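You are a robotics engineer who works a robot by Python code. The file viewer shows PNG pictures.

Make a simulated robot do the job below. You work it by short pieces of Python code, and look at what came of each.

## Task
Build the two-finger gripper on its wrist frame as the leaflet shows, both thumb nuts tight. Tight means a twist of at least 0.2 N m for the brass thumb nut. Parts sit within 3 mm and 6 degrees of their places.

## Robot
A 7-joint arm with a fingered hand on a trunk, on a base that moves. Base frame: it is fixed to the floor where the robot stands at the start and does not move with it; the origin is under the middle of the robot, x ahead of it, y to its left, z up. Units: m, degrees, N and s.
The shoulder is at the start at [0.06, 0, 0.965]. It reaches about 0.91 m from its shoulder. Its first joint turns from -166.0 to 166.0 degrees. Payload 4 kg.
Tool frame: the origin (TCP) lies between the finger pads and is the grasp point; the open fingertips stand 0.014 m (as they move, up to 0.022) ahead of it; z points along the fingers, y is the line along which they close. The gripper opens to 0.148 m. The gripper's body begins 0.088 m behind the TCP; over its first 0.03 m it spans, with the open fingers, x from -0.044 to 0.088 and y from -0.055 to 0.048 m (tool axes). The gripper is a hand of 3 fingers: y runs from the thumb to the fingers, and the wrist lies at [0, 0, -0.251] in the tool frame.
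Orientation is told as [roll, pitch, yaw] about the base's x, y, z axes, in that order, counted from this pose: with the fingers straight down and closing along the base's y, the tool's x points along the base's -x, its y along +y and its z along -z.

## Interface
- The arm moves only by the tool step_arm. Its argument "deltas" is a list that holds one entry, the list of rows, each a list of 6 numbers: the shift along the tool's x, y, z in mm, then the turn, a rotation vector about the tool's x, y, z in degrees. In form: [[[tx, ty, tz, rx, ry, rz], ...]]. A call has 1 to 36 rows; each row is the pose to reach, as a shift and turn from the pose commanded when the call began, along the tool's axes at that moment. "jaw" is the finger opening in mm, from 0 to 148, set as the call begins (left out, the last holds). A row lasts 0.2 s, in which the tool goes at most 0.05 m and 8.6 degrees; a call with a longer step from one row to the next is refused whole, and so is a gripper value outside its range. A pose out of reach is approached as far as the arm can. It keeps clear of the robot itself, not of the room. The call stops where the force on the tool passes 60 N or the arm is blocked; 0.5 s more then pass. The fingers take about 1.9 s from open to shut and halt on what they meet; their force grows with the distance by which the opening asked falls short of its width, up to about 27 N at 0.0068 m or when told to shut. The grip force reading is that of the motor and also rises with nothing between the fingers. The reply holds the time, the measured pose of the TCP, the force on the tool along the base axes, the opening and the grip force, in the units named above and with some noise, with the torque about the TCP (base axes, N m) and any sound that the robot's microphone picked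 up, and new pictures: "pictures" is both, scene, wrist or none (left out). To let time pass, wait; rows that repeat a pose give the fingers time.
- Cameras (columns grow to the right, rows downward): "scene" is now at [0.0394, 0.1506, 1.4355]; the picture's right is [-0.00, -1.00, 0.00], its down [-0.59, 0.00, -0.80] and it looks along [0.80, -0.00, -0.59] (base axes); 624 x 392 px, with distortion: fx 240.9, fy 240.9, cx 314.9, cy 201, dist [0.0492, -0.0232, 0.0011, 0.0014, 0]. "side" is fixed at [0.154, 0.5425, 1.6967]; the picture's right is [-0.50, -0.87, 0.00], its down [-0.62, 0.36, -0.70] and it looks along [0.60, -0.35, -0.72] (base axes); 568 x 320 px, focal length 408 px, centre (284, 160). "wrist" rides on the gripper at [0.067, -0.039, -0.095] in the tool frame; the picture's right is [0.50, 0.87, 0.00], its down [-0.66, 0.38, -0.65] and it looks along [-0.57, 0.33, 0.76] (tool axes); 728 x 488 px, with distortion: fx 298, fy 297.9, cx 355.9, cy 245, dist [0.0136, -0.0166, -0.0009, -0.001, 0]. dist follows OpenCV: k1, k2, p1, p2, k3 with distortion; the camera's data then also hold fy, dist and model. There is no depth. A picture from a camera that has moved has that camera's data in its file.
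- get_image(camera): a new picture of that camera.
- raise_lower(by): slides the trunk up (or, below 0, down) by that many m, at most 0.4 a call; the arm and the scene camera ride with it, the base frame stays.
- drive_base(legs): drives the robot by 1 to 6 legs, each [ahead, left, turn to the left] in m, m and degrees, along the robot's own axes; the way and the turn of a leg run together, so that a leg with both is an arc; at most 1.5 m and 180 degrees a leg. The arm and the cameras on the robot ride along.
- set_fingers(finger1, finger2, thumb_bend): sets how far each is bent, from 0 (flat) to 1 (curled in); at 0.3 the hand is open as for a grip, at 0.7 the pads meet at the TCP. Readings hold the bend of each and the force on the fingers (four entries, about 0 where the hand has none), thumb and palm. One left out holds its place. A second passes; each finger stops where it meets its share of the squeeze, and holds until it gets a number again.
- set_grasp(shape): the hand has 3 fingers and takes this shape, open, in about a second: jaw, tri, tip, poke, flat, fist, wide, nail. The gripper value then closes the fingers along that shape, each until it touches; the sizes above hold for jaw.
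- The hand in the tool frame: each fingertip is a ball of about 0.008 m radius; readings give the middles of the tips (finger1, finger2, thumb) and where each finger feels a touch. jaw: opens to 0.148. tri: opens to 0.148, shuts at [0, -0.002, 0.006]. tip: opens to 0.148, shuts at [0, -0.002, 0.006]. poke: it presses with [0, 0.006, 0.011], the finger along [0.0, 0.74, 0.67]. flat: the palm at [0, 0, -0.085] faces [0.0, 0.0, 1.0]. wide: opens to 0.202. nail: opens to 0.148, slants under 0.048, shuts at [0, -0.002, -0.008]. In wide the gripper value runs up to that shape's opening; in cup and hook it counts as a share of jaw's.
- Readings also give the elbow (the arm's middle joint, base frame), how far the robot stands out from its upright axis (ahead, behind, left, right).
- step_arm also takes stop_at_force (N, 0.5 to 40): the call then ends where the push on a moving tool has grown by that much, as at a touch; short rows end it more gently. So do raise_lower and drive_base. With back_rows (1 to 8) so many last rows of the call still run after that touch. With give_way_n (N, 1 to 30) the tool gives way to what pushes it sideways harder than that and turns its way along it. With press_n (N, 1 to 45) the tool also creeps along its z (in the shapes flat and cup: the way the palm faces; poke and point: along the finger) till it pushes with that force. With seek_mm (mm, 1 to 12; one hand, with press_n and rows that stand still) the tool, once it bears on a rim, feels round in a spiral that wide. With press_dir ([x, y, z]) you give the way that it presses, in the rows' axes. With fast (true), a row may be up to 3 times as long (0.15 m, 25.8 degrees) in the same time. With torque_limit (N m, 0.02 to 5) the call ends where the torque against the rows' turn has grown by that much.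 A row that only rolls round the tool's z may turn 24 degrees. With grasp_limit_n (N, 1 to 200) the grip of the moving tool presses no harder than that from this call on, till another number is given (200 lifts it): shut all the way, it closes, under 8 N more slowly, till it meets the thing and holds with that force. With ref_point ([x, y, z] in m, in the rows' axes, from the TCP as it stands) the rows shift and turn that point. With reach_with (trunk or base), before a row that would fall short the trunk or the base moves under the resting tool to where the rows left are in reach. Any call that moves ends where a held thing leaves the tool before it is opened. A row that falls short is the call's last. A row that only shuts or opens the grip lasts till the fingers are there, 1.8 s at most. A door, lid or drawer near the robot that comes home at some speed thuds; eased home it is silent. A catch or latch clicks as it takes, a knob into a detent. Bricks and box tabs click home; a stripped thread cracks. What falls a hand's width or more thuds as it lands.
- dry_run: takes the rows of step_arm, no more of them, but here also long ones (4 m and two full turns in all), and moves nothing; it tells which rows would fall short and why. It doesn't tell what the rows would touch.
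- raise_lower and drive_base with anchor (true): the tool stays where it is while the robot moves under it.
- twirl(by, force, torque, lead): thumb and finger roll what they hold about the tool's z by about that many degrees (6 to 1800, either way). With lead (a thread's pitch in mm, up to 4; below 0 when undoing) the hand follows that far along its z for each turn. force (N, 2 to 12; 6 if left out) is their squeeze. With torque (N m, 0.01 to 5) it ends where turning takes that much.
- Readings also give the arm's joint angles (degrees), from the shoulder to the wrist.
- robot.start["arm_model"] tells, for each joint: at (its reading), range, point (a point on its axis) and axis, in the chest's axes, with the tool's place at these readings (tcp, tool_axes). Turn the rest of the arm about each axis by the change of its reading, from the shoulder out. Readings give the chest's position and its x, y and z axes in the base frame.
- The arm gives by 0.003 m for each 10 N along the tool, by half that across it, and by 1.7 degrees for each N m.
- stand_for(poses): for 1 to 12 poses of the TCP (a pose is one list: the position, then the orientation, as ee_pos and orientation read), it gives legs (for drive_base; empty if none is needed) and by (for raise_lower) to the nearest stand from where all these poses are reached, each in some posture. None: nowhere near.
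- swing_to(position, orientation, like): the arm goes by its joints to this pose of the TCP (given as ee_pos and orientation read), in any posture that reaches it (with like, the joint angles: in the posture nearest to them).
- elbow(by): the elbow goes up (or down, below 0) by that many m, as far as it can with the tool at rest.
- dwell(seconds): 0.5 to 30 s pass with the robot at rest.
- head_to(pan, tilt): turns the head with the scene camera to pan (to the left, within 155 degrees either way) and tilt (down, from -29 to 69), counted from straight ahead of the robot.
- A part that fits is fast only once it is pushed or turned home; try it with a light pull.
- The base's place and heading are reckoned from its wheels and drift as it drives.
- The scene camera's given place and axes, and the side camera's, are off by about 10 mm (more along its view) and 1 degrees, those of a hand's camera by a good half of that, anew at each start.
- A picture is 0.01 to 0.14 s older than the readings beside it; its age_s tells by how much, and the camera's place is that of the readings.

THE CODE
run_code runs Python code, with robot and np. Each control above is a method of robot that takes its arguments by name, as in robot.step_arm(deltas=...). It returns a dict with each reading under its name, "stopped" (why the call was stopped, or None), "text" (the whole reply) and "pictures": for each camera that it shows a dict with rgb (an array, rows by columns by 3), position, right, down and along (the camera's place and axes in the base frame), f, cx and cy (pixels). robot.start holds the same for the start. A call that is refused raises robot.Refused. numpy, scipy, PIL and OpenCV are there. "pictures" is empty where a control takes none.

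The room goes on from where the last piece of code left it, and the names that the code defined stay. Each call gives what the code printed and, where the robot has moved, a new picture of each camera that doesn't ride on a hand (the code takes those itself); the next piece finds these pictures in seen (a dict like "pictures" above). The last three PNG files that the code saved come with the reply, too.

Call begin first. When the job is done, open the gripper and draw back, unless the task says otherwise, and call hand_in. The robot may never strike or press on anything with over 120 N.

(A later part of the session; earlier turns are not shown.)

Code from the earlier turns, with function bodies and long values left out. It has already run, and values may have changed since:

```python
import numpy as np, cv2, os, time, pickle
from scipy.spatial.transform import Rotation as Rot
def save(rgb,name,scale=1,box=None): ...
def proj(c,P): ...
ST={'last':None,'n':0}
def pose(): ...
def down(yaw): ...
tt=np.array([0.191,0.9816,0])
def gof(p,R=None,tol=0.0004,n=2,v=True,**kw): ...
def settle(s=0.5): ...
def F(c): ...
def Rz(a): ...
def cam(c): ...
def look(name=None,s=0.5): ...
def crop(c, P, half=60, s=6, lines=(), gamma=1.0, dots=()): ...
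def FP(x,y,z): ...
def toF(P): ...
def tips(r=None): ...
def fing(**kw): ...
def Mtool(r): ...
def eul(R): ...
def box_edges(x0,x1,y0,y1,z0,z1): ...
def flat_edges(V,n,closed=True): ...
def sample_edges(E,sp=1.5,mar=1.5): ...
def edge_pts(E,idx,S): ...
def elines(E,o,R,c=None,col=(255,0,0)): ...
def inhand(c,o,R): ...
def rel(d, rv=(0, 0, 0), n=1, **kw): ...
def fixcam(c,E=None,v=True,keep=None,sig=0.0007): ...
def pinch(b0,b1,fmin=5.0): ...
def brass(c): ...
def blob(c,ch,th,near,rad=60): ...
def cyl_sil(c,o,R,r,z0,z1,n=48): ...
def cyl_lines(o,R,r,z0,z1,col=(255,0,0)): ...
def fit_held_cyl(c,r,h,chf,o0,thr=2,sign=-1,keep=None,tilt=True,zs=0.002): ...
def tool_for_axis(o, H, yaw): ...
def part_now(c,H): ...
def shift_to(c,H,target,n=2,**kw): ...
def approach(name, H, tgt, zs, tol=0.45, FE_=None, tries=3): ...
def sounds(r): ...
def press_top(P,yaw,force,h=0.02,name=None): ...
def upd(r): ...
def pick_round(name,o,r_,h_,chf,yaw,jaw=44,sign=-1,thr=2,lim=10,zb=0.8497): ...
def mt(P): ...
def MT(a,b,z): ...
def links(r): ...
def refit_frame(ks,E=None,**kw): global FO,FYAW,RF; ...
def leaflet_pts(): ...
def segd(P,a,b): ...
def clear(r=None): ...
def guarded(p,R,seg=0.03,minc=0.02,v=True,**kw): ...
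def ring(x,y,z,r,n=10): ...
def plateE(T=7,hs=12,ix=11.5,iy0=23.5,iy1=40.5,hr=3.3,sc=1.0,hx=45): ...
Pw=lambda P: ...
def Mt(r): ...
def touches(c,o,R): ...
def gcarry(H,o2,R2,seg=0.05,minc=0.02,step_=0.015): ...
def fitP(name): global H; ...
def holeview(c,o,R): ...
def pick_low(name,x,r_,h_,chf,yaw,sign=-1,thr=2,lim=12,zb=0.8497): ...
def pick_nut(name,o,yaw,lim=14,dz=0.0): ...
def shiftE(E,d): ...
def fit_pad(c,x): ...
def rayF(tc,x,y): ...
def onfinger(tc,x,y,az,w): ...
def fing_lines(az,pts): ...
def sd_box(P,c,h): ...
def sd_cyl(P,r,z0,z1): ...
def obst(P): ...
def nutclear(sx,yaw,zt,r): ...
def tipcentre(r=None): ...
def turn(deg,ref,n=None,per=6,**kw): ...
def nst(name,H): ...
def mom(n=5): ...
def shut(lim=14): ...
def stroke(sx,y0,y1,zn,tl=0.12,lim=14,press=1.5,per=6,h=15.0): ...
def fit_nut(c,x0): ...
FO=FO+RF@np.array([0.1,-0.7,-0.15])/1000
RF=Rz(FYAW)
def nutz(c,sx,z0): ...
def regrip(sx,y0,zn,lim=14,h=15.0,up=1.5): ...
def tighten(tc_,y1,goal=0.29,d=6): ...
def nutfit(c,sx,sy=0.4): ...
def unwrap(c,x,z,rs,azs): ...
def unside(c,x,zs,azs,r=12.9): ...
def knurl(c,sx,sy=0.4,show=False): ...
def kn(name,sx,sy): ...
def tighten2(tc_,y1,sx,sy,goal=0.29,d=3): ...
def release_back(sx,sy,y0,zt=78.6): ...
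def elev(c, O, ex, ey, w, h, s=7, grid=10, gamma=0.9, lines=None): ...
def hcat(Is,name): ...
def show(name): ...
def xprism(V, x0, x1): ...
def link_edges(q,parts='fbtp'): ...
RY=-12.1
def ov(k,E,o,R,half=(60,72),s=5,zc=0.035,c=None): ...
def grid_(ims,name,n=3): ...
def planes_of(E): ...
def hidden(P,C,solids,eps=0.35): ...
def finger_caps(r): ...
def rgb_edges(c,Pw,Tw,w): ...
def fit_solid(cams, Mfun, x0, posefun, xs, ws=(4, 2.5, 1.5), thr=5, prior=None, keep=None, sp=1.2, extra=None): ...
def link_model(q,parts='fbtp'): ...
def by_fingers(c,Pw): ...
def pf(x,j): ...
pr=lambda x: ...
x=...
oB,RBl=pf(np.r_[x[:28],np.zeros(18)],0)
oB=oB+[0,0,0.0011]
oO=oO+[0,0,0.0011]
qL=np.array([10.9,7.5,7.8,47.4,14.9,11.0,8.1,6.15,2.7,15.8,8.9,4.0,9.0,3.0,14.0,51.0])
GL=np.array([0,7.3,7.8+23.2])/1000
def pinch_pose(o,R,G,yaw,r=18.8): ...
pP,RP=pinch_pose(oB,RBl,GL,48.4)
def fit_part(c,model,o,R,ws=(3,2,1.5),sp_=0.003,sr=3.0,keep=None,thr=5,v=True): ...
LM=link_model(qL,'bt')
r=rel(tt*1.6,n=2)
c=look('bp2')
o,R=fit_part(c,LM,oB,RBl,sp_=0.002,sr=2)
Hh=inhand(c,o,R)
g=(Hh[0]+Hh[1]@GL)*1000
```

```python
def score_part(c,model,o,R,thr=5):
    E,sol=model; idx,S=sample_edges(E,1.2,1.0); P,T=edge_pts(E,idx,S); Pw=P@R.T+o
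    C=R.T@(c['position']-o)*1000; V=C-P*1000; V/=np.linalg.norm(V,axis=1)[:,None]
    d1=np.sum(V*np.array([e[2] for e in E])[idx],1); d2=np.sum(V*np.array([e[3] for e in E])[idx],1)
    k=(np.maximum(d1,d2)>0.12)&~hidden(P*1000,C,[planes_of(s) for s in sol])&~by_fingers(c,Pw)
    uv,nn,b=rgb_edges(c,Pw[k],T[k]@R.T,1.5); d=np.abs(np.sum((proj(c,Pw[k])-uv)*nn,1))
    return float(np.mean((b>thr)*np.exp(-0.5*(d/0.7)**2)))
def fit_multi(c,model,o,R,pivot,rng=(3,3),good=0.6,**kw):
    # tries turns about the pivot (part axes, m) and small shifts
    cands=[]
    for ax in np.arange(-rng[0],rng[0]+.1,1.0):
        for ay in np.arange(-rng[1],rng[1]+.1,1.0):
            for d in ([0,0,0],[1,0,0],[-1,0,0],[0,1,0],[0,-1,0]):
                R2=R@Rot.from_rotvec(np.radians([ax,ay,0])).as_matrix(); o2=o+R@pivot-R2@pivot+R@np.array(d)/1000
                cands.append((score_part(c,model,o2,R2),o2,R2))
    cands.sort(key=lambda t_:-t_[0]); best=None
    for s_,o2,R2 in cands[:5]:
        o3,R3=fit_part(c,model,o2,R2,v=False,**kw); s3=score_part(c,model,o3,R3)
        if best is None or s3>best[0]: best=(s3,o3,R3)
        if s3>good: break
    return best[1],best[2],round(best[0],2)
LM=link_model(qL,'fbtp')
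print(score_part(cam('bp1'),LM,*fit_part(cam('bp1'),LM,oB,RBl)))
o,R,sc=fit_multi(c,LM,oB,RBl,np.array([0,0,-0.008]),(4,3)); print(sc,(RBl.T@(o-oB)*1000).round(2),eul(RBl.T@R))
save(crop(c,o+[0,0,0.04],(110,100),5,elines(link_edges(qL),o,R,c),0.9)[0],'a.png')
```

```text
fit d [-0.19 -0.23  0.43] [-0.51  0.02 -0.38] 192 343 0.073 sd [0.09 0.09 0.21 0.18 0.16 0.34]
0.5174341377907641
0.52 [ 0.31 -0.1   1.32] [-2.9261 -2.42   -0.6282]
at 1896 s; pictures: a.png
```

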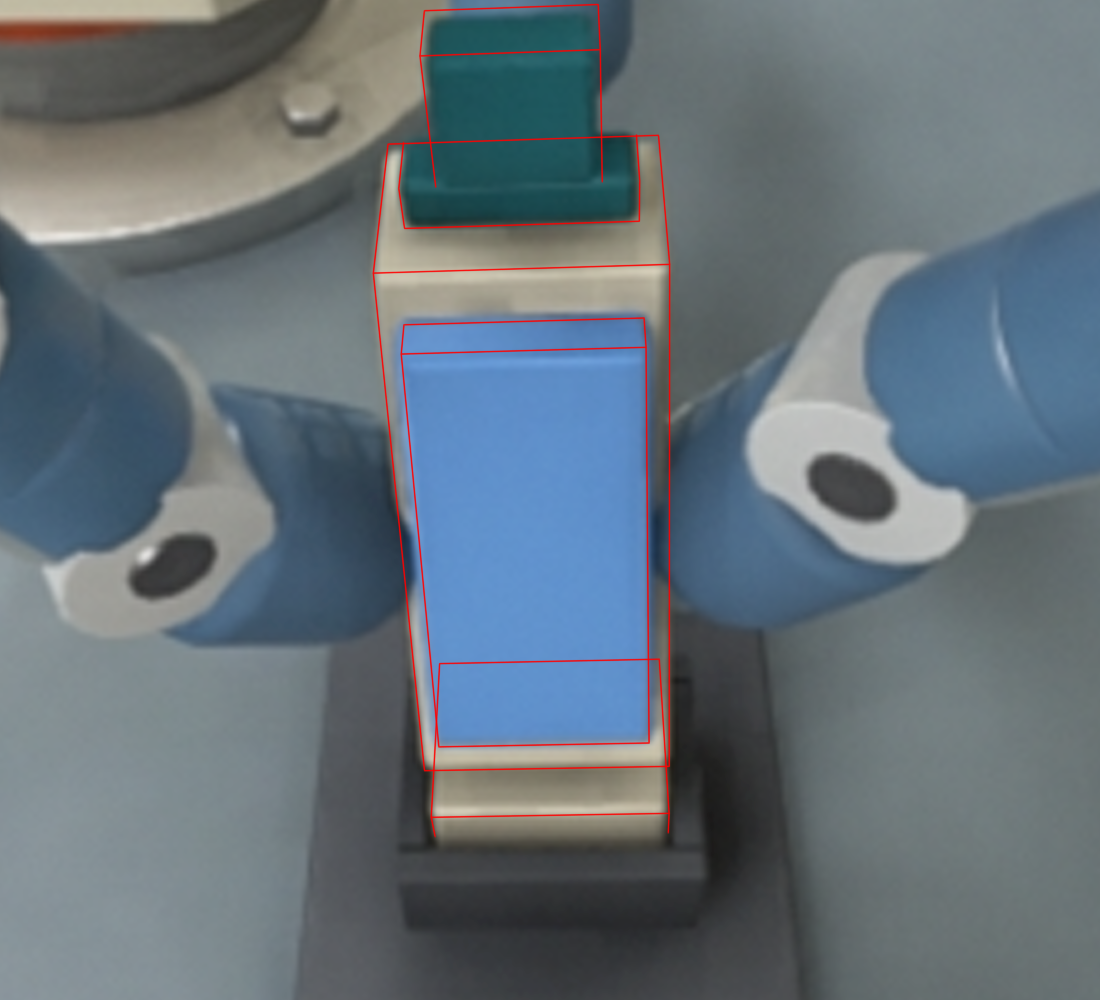

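```python
HL=inhand(c,o,R)
def touch_local(H): return [None if t_ is None else (H[1].T@(np.array(t_)-H[0])*1000).round(1) for t_ in ST['last']['touch']]
print(touch_local(HL),'face centre y at that z', [round(14.9*(t_[2]-7.8)/47.4,1) for t_ in touch_local(HL) if t_ is not None])
d=(R[:,2]*0.5+np.array([0,0,0.5]))*22
r=rel(d,n=11,stop_at_force=5); print(r['stopped'],r['ft_force'],r['finger forces'],tips())
c=look('bp3'); o,R,sc=fit_multi(c,LM,*part_now(c,HL),GL,(3,2),good=0.48); HL=inhand(c,o,R); print(sc,eul(Rz(RY).T@R),touch_local(HL))
save(crop(c,o+[0,0,0.025],(110,110),5,elines(link_edges(qL),o,R,c),0.9)[0],'a.png')
```

```text
[array([-10.5,   6.8,  29.5]), None, array([11.6,  5.6, 29.5])] face centre y at that z [np.float64(6.8), np.float64(6.8)]
None [0.0, 0.3, 0.6] [9.4, 0.0, 0.1, 0.0, 9.5, 0.0] (r19.1 a35 z6.4) (r52.4 a150 z5.7) (r16.6 a-89 z5.1)
0.5 [-1.1888 -4.1126  0.2266] [array([-10.8,   5.6,  29. ]), None, array([10.9,  5.6, 29. ])]
at 1899 s; pictures: scene, side, a.png
```

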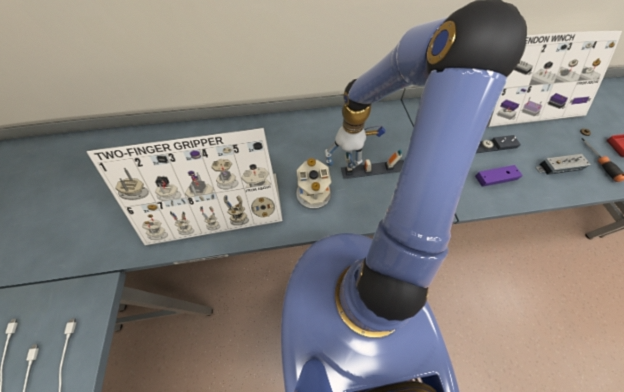

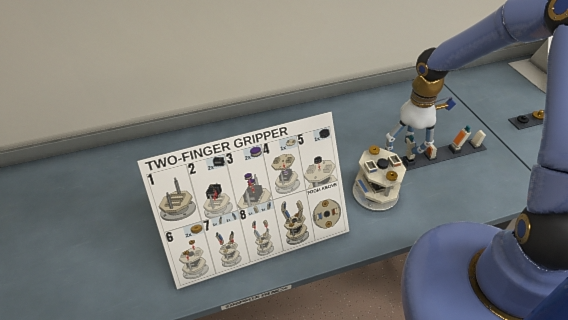

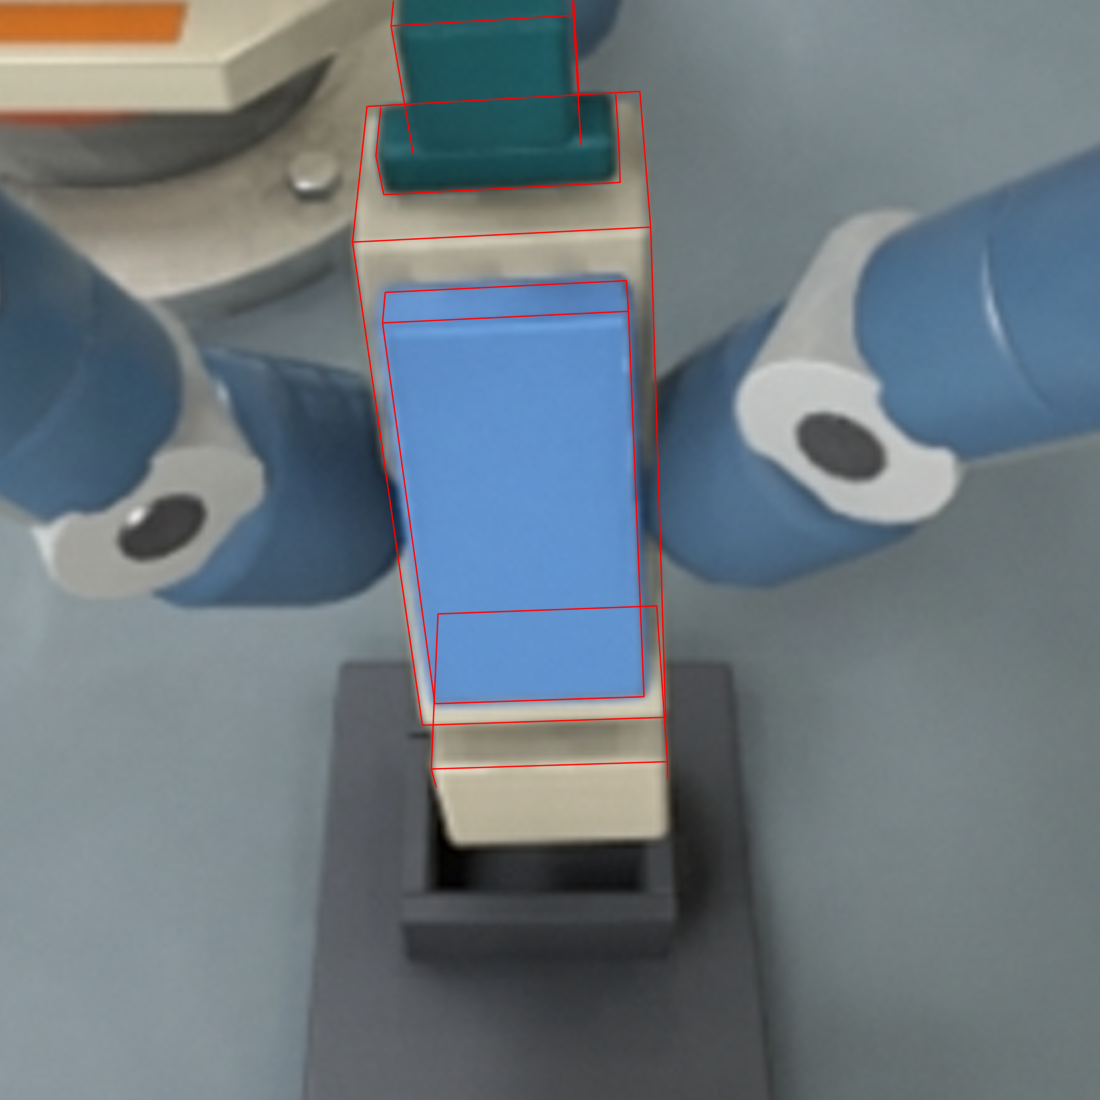

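```python
def link_model2(q,hf):
    E,sol=link_model(q,'btp'); fx,fy=q[5:7]; ft=box_edges(-fx,fx,-fy,fy,-hf,0); return E+ft,[ft]+sol[1:]
for h0 in (15,17):
    x,info=fit_solid([c],lambda x,j:link_model2(qL,x[0]),[h0],lambda x,j:(o,R),[1.],ws=(3,2,1.5),keep=lambda P,j:P[:,2]<-5); print(x,info['n'],info['med'])
HF=float(x[0]); LM=link_model2(qL,HF)
o,R=fit_part(c,LM,o,R); HL=inhand(c,o,R)
save(crop(c,o+[0,0,0.0],(70,55),9,elines(LM[0],o,R,c),0.9)[0],'a.png')
p,Rt=pose(); o1=p+Rt@HL[0]
gcarry(HL,np.r_[o1[:2],FP(0,0,125)[2]],Rz(RY))
gcarry(HL,FP(0,32,125),RF)
c=fixcam(look('bp4')); o,R,sc=fit_multi(c,LM,*part_now(c,HL),GL,(1,1),good=0.45); HL=inhand(c,o,R); print(sc,toF(o).round(2),eul(RF.T@R),touch_local(HL))
save(F(c),'b.png')
```

```text
[17.9857] 33 0.075
[17.9862] 33 0.075
  fit d [-0.02  0.06 -0.11] [-0.05  0.11  0.14] 222 349 0.106 sd [0.05 0.11 0.23 0.17 0.12 0.32]
   [ 0.67  -0.005  1.058] clear 0.164 g1 [33.8, 26.0, 33.6, 99.7, -14.3, 62.9, -144.1] [9.5, 0.0, 0.1, 0.1, 9.4, 0.0]
Traceback (most recent call last):
  File "code166", line 10, in <module>
    gcarry(HL,FP(0,32,125),RF)
    ~~~~~~^^^^^^^^^^^^^^^^^^^^
  File "code83", line 6, in gcarry
    if d<minc: raise RuntimeError(f'guard {d} {k}')
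               ^^^^^^^^^^^^^^^^^^^^^^^^^^^^^^^^^^^^
RuntimeError: guard 0.019375866889195664 f1
at 1907 s; pictures: scene, side, a.png
```

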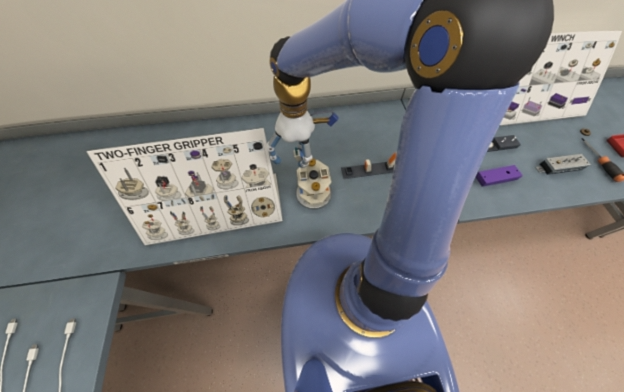

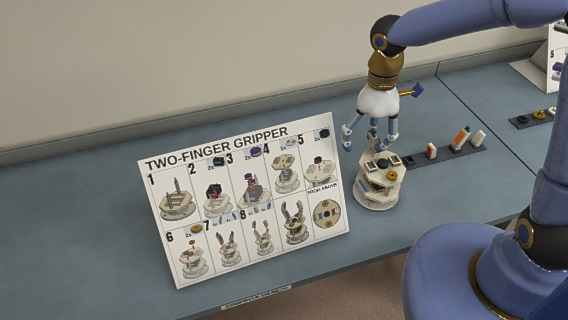

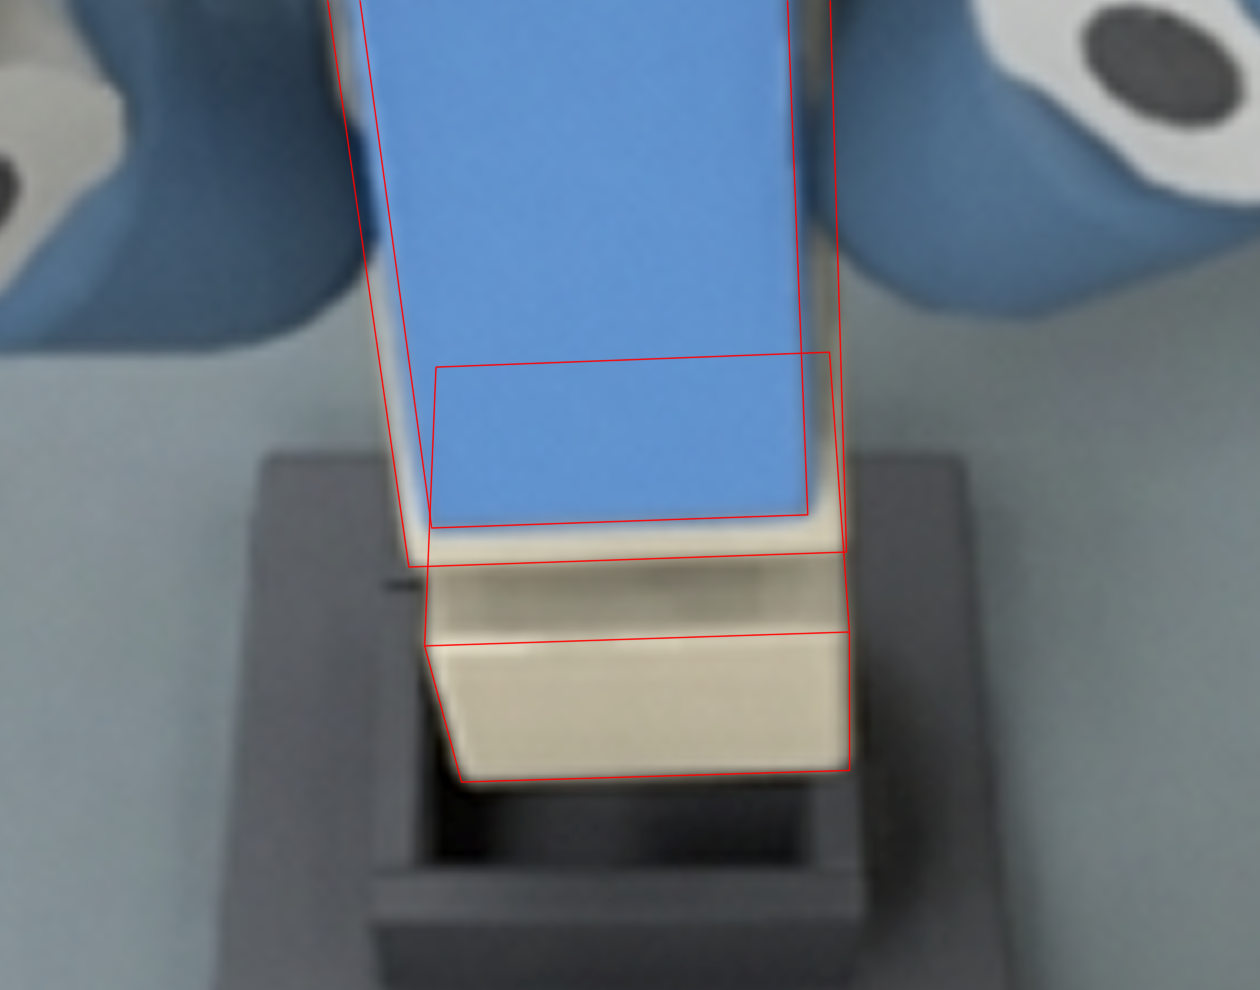

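```python
fing(finger2=0.58); r=settle(0.7); print(tips(),r['finger forces'],clear())
c=fixcam(look('bp4')); o,R,sc=fit_multi(c,LM,*part_now(c,HL),GL,(1,1),good=0.45); HL=inhand(c,o,R); print(sc,toF(o).round(2),eul(RF.T@R),touch_local(HL))
SOCK=lambda sy:flat_edges([(-11.5,sy-8.5,75.6),(11.5,sy-8.5,75.6),(11.5,sy+8.5,75.6),(-11.5,sy+8.5,75.6)],[0,0,1])+flat_edges([(-14.6,sy-11.5,75.6),(14.6,sy-11.5,75.6),(14.6,sy+11.5,75.6),(-14.6,sy+11.5,75.6)],[0,0,1])
save(F(c),'b.png'); save(crop(c,FP(0,32,80),(70,55),9,elines(LM[0],o,R,c)+elines(SOCK(32),FO,RF,c,(0,255,0)),1.2)[0],'a.png')
```

```text
{'finger2': 0.58} [0.64, 0.57, 0.64] (r19.5 a29 z6.7) (r32.3 a151 z5.5) (r18.9 a-91 z5.9) [8.4, 0.0, 0.0, 0.0, 8.5, 0.0] 0.018 8.6 None
(r19.5 a29 z6.7) (r32.3 a151 z5.5) (r18.9 a-91 z5.9) [8.5, 0.1, 0.0, 0.1, 8.4, 0.1] (np.float64(0.032777451237221436), 'f1')
  fixcam [ 0.4  -0.24  0.6 ] 184 0.1
0.47 [ -0.24  29.87 123.85] [0.0906 2.4118 2.3486] [array([-10. ,   5.3,  31.5]), None, array([11.1,  4.4, 30. ])]
at 1909 s; pictures: scene, side, b.png, a.png
```

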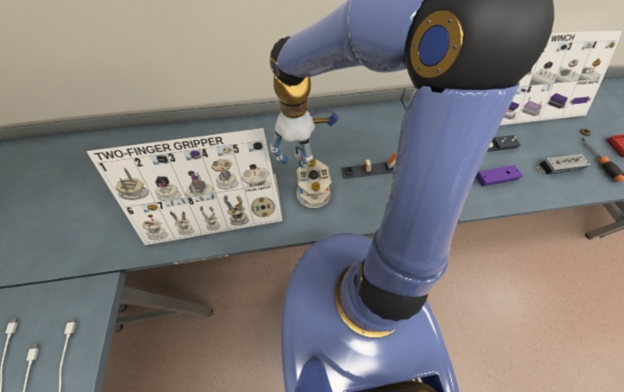

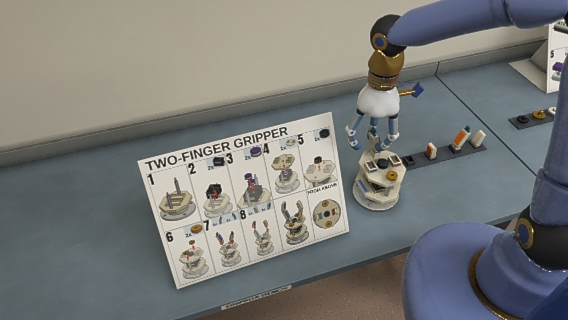

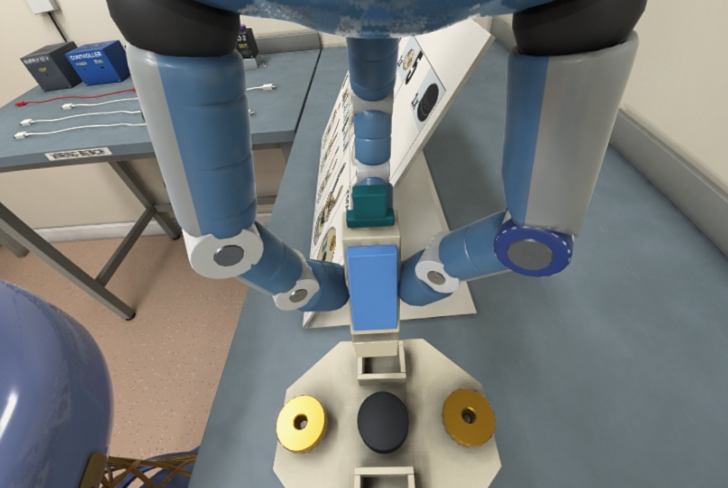

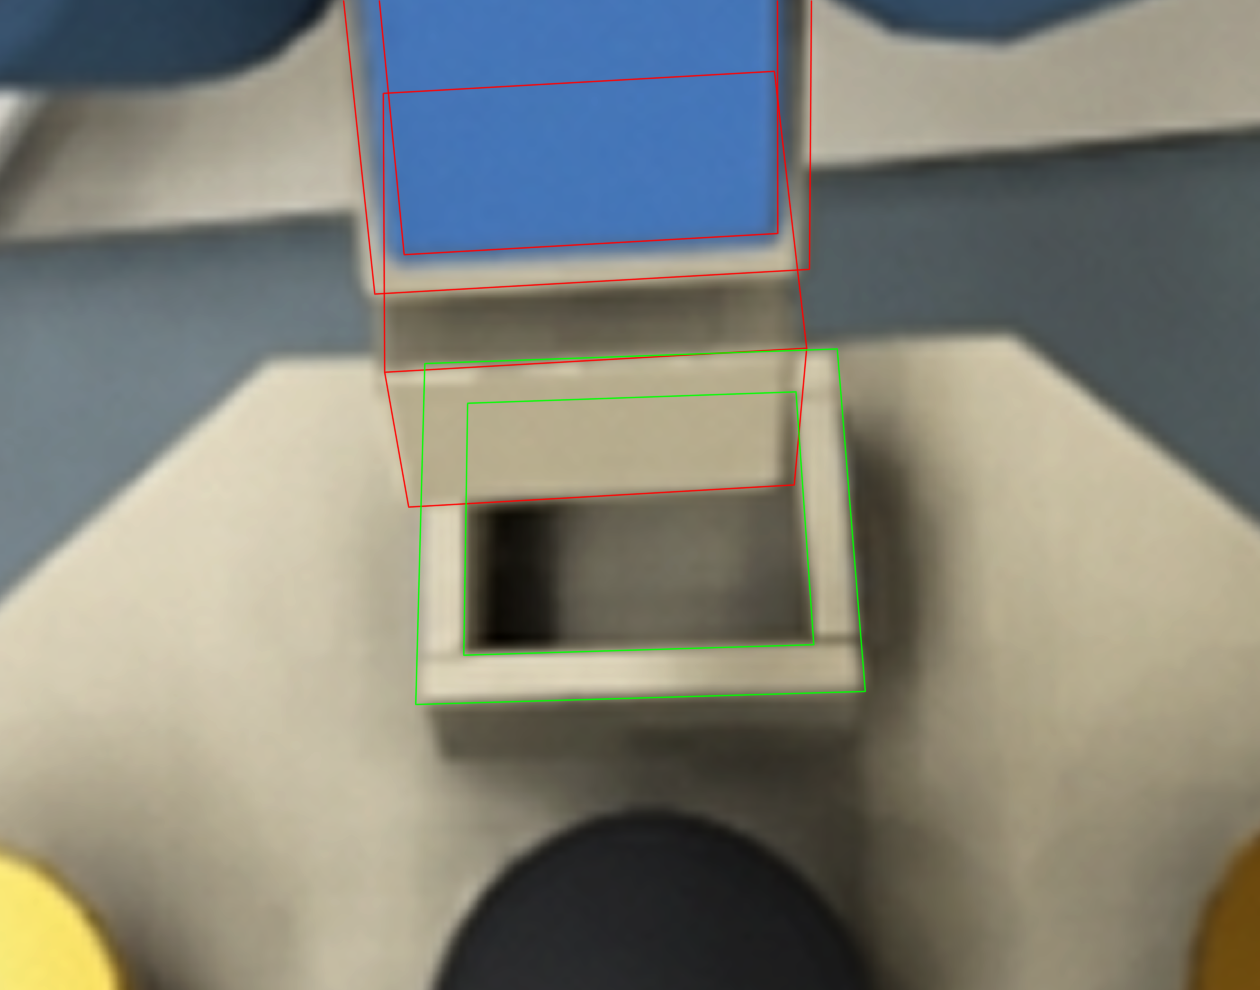

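```python
gcarry(HL,FP(0,-100,125),RF)
c=look('bp5'); o,R,sc=fit_multi(c,LM,*part_now(c,HL),GL,(2,2),good=0.6); o,R=fit_part(c,LM,o,R,ws=(1.5,1.5)); HL=inhand(c,o,R); print(sc,toF(o).round(2),eul(RF.T@R),touch_local(HL),HL[0]*1000)
save(crop(c,o+[0,0,0.033],(75,105),6,elines(LM[0],o,R,c),0.9)[0],'a.png')
```

```text
[0.598 0.033 1.058] clear 0.144 g1 [34.6, 11.6, 34.6, 118.3, -7.1, 53.7, -141.8] [8.4, 0.0, 0.0, 0.1, 8.5, 0.0]
  fit d [ 0.02  0.02 -0.06] [-0.02 -0.01  0.03] 193 355 0.17 sd [0.1  0.12 0.27 0.23 0.19 0.39]
0.46 [  -0.79 -100.14  123.91] [0.6831 0.4485 0.3432] [array([-10.4,   6.1,  31.1]), None, array([11.1,  5.8, 31.2])] [13.5098 -7.7064 36.9155]
at 1913 s; pictures: scene, side, a.png
```

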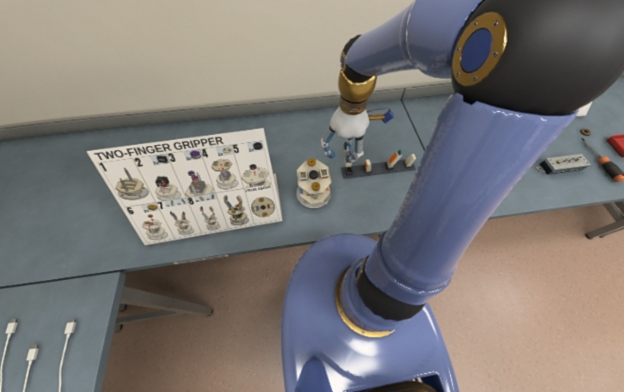

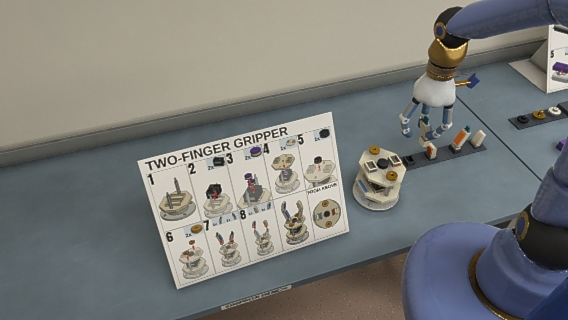

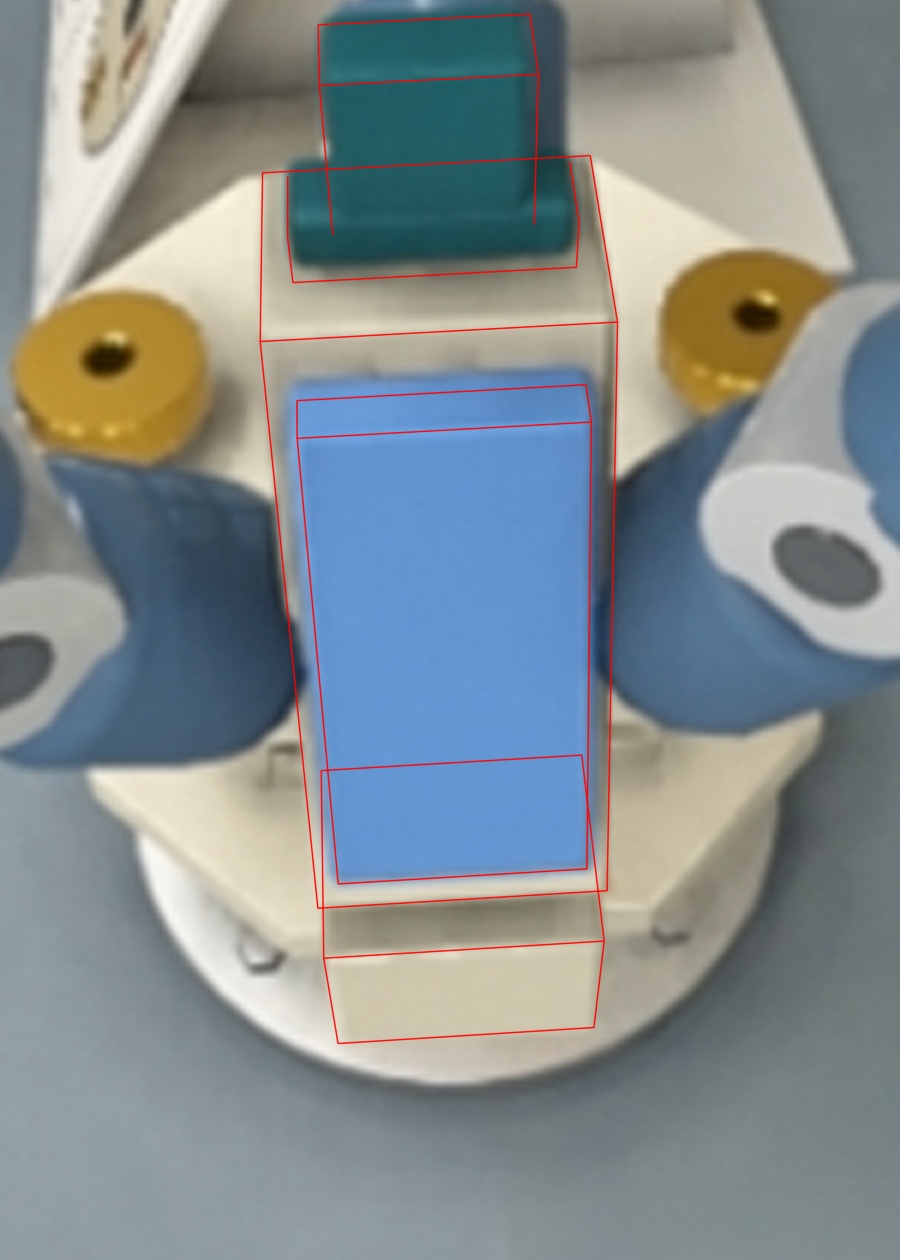

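```python
gcarry(HL,FP(-45,-240,125),RF)
c=look('bp6'); o,R,sc=fit_multi(c,LM,*part_now(c,HL),GL,(2,2),good=0.6); o,R=fit_part(c,LM,o,R,ws=(1.5,1.5)); HL=inhand(c,o,R); print(sc,toF(o).round(2),eul(RF.T@R),touch_local(HL),HL[0]*1000)
save(crop(c,o+[0,0,0.033],(75,105),6,elines(LM[0],o,R,c),0.9)[0],'a.png')
```

```text
[ 0.551 -0.105  1.059] clear 0.288 g1 [49.8, 8.2, 25.7, 121.0, -5.0, 52.5, -166.4] [8.6, 0.0, 0.1, 0.0, 8.4, 0.0]
  fit d [ 0.01 -0.04  0.07] [ 0.01 -0.03 -0.05] 212 356 0.168 sd [0.08 0.11 0.21 0.15 0.15 0.35]
0.53 [ -44.68 -240.93  125.2 ] [-0.2641  0.1259 -0.1268] [array([-10.3,   6.8,  31. ]), None, array([11.7,  5.8, 30.6])] [13.7882 -7.7676 36.6719]
at 1917 s; pictures: scene, side, a.png
```

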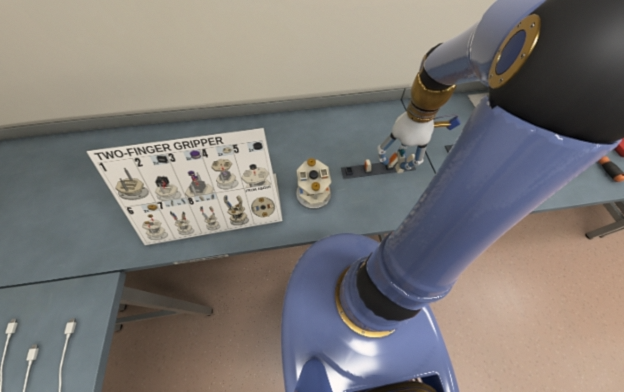

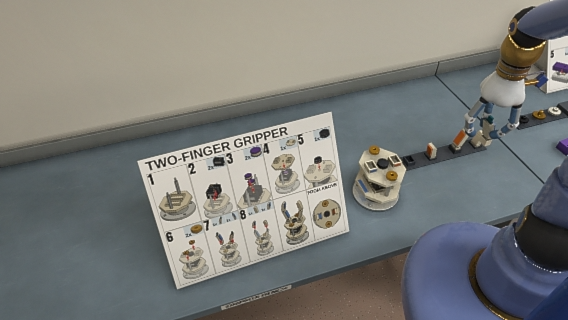

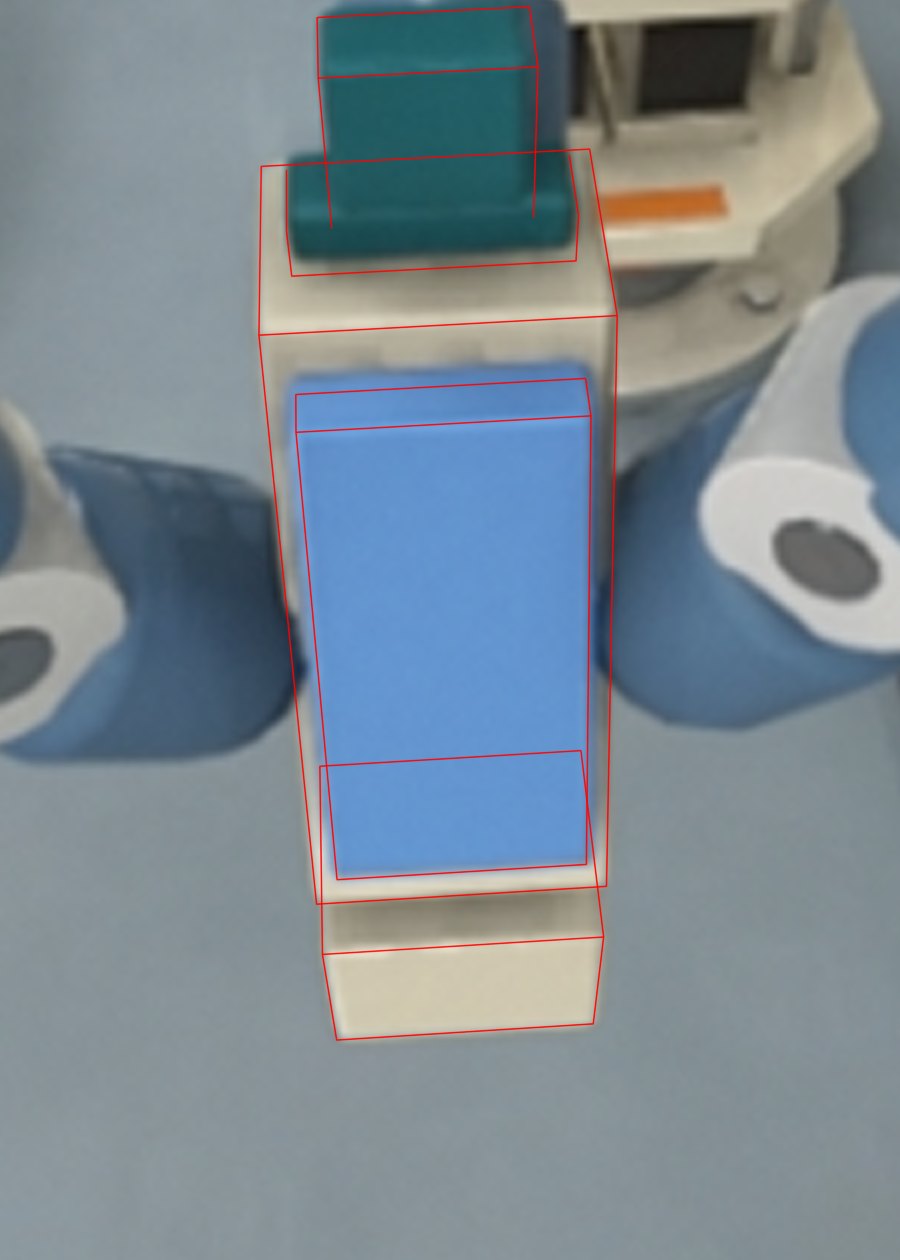

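```python
best=None
for ax in (0,-0.5,-1,-1.5):
    for dz in (0,0.5):
        R2=R@Rot.from_rotvec(np.radians([ax,0,0])).as_matrix(); pv=np.array([0,0,-0.018]); o2=o+R@pv-R2@pv+[0,0,dz/1000]
        o3,R3=fit_part(c,LM,o2,R2,ws=(1.5,1.5),v=False); s3=score_part(c,LM,o3,R3); print(ax,dz,round(s3,3),toF(o3+R3@pv).round(2),eul(RF.T@R3).round(2))
        if best is None or s3>best[0]: best=(s3,o3,R3)
o,R=best[1:]; HL=inhand(c,o,R)
save(crop(c,o+[0,0,0.033],(75,105),6,elines(LM[0],o,R,c),0.9)[0],'a.png')
```

```text
0 0 0.532 [ -44.69 -241.03  107.2 ] [-0.27  0.1  -0.15]
0 0.5 0.522 [ -44.72 -241.25  107.69] [-0.53  0.15  0.01]
-0.5 0 0.496 [ -44.82 -241.27  107.65] [-0.65  0.26  0.12]
-0.5 0.5 0.508 [ -44.79 -241.38  107.86] [-0.94  0.22  0.04]
-1 0 0.529 [ -44.81 -241.32  107.75] [-1.    0.26  0.13]
-1 0.5 0.515 [ -44.84 -241.36  107.82] [-1.02  0.3   0.24]
-1.5 0 0.436 [ -44.86 -241.42  107.99] [-1.45  0.34  0.32]
-1.5 0.5 0.427 [ -44.83 -241.49  108.15] [-1.42  0.3   0.26]
at 1917 s; pictures: a.png
```

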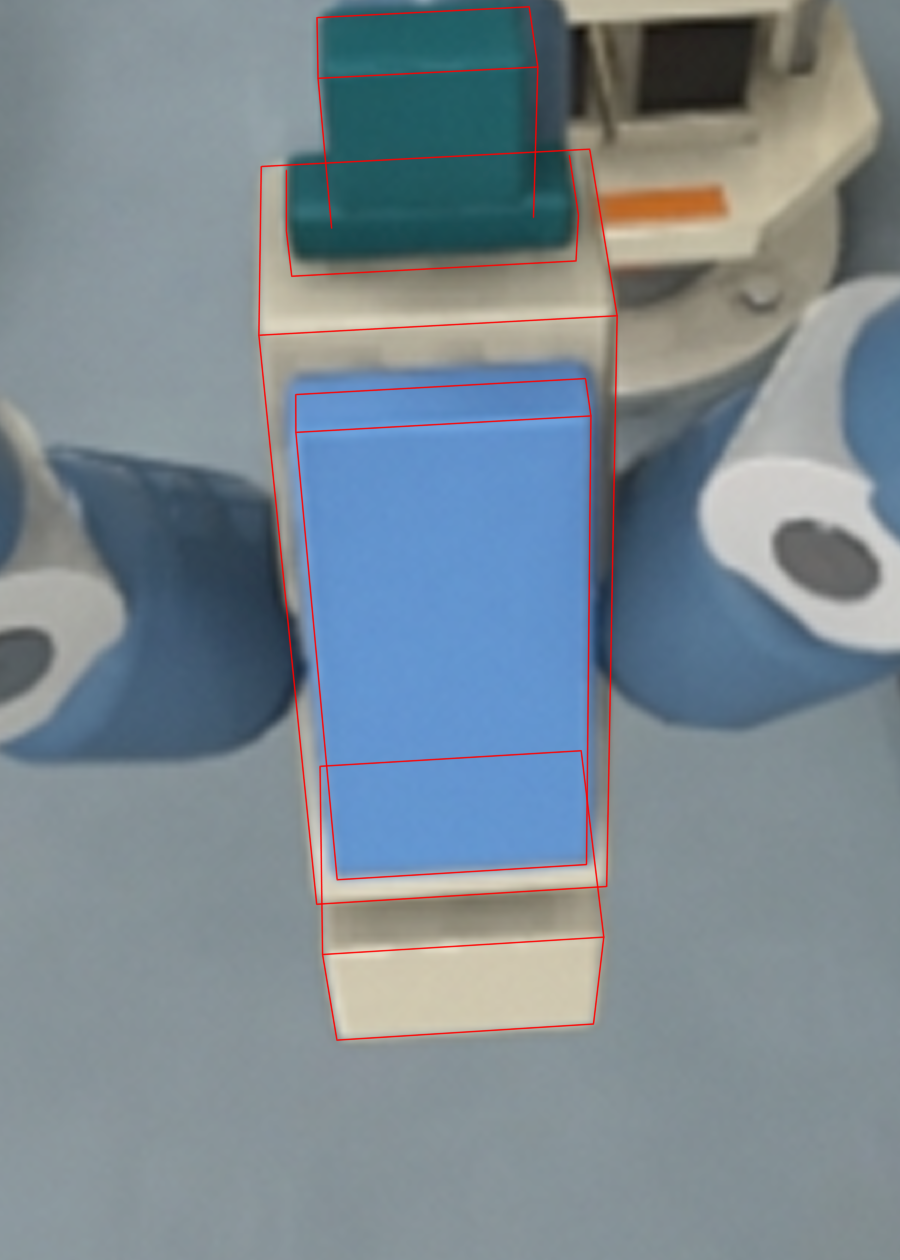

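```python
R2=R; o2=o+[0,0,0.0005]; o,R=fit_part(c,LM,o2,R2,ws=(1.5,1.5)); HL=inhand(c,o,R)
gcarry(HL,FP(0,32,120),RF)
c=approach('bp7',HL,(0,32),[106,96.6],tol=0.35,tries=4); o,R=part_now(c,HL); print(eul(RF.T@R),toF(o+R@[0,0,-0.018]).round(2),clear())
save(crop(c,FP(0,32,80),(70,55),9,elines(LM[0],o,R,c)+elines(SOCK(32),FO,RF,c,(0,255,0)),1.2)[0],'a.png')
save(crop(c,FP(0,32,80),(70,55),9,[],1.5)[0],'b.png')
```

```text
fit d [-0.04 -0.15  0.  ] [-0.22  0.09  0.14] 219 357 0.174 sd [0.09 0.1  0.21 0.16 0.16 0.35]
   [0.603 0.167 1.054] clear 0.028 f1 [16.7, 16.2, 38.7, 114.7, -11.4, 53.7, -117.4] [8.4, 0.0, 0.0, 0.0, 8.4, 0.0]
  at [ -0.32  32.67 119.44] [0.09, 0.1, -0.17]
  at [  0.27  31.42 106.31] [-0.15, 0.04, -0.5]
  at [ 0.25 32.55 96.17] [0.18, 0.18, -0.14]
  at [ 0.23 31.86 97.2 ] [0.14, 0.01, -0.07]
[-0.2783  0.1695 -0.0076] [ 0.18 31.77 79.2 ] (np.float64(0.019708345404959915), 'g1')
at 1930 s; pictures: scene, side, a.png, b.png
```

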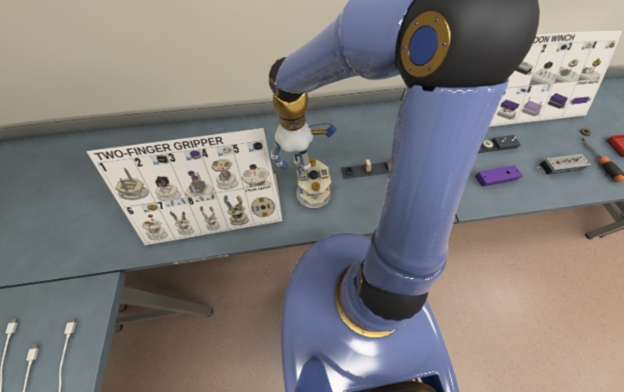

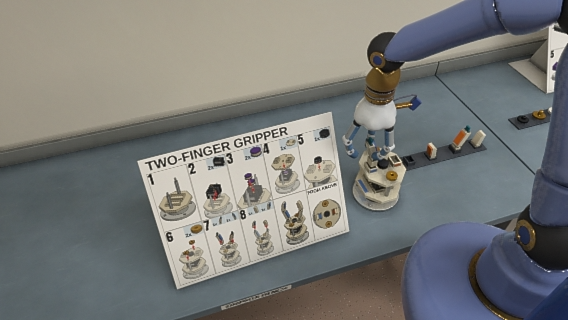

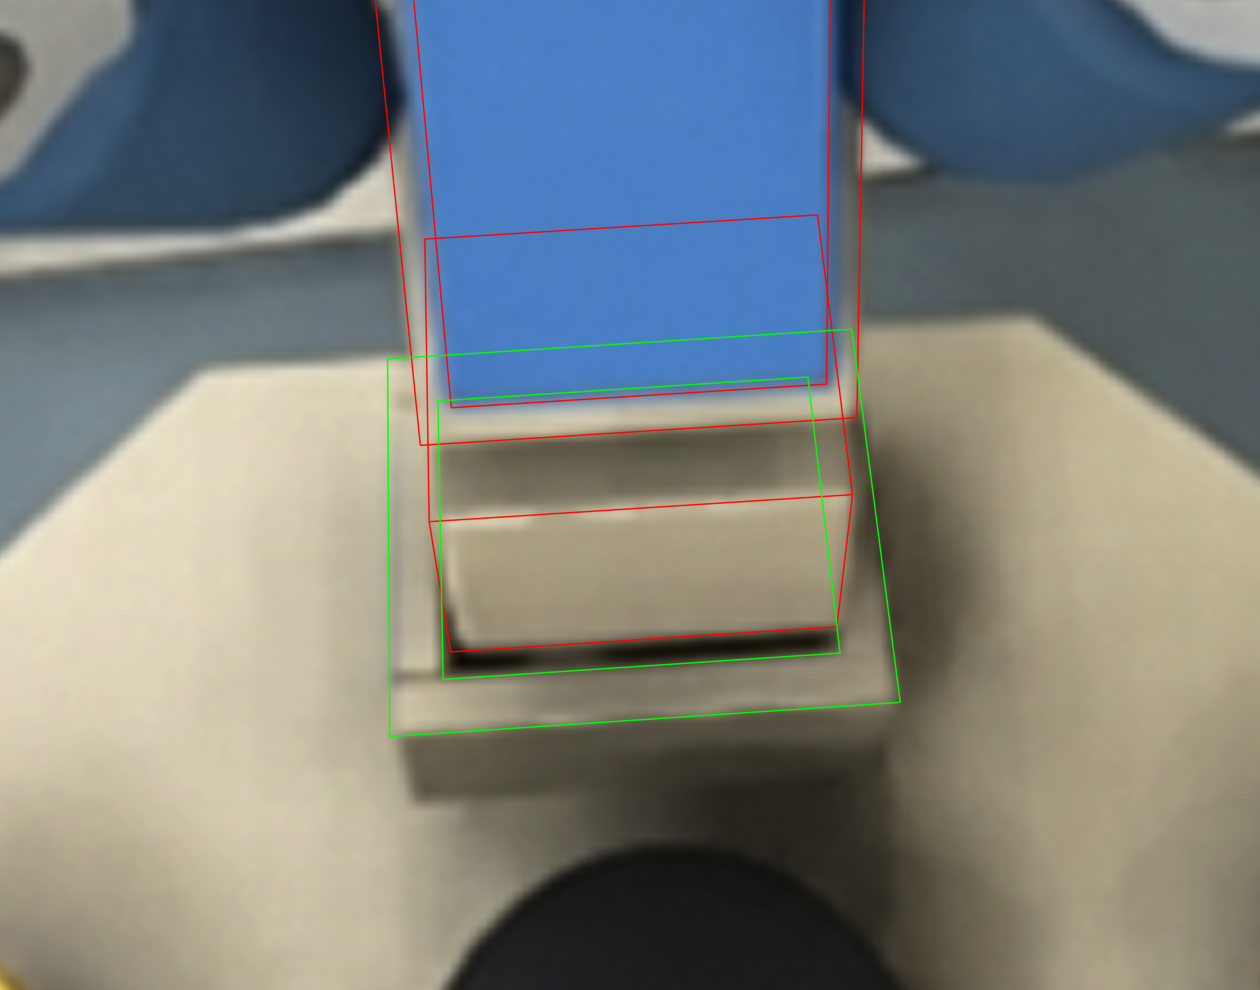

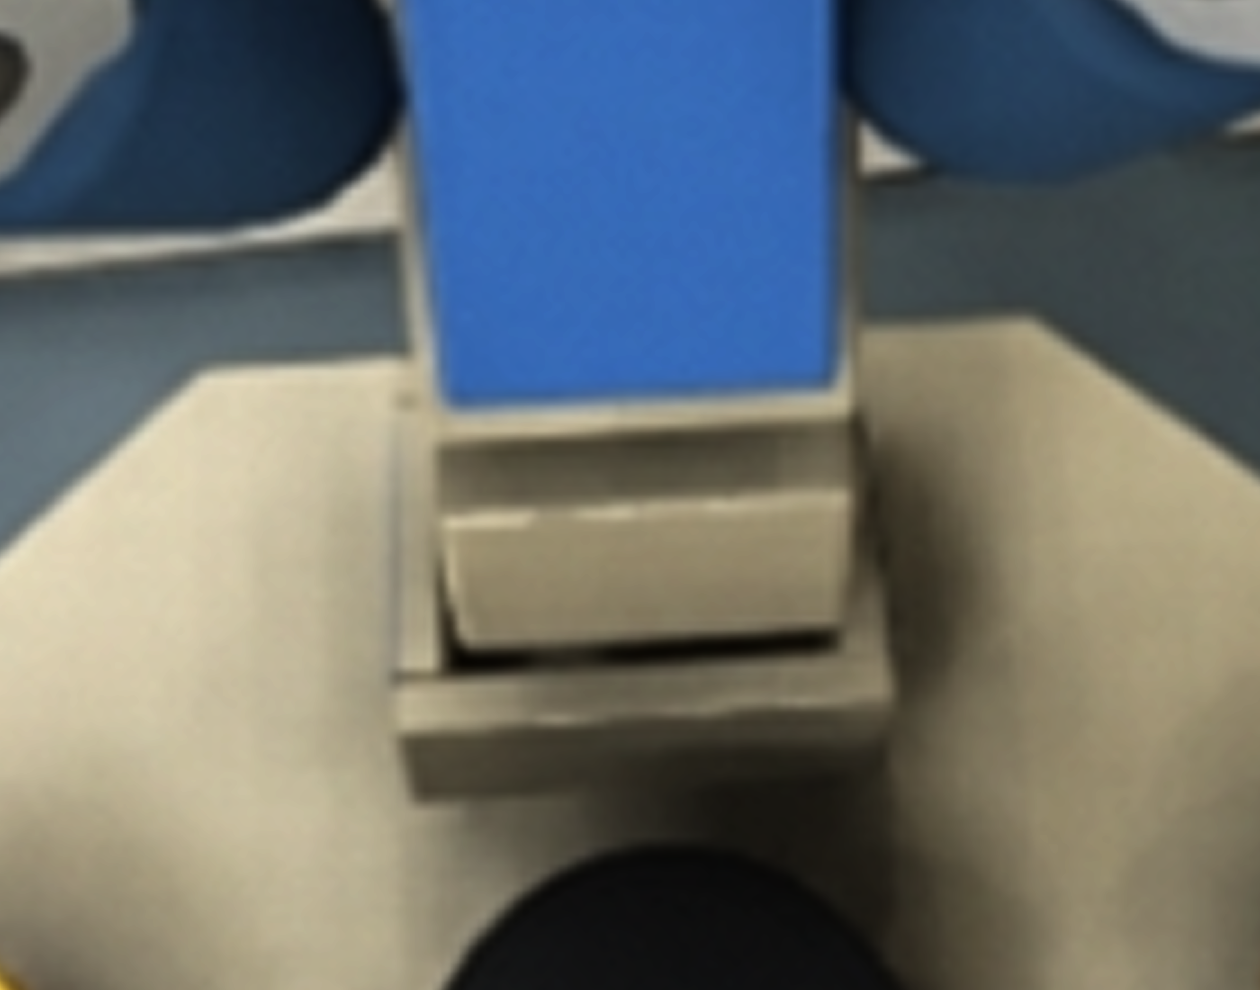

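```python
r=rel(RF@np.array([-0.5,0.15,-2.0]),n=3)
c=fixcam(look('bp8'),v=False); o,R=part_now(c,HL); print(toF(o+R@[0,0,-0.018]).round(2))
r=rel([0,0,-6],n=8,stop_at_force=2); print(r['stopped'],r['ft_force'],r['finger forces'])
c=fixcam(look('bp9'),v=False); o,R=part_now(c,HL); print(toF(o+R@[0,0,-0.018]).round(2),ST['last']['mean force'],clear())
save(crop(c,FP(0,32,80),(70,55),9,elines(LM[0],o,R,c),1.5)[0],'a.png')
```

```text
[ 0.38 31.93 76.39]
   >> 1932.9 ['stopped in row 6: the force on the tool changed by as much as was aske'] []
stopped in row 6: the force on the tool changed by as much as was asked; the commanded pose now lies on the row's line, as far along as the tool got [-0.4, 0.3, 1.3] [8.5, 0.0, 0.0, 0.0, 8.8, 0.0]
[-0.55 31.67 74.35] [-0.24, 0.03, 1.01] (np.float64(0.017612118223004902), 'g1')
at 1933 s; pictures: scene, side, a.png
```

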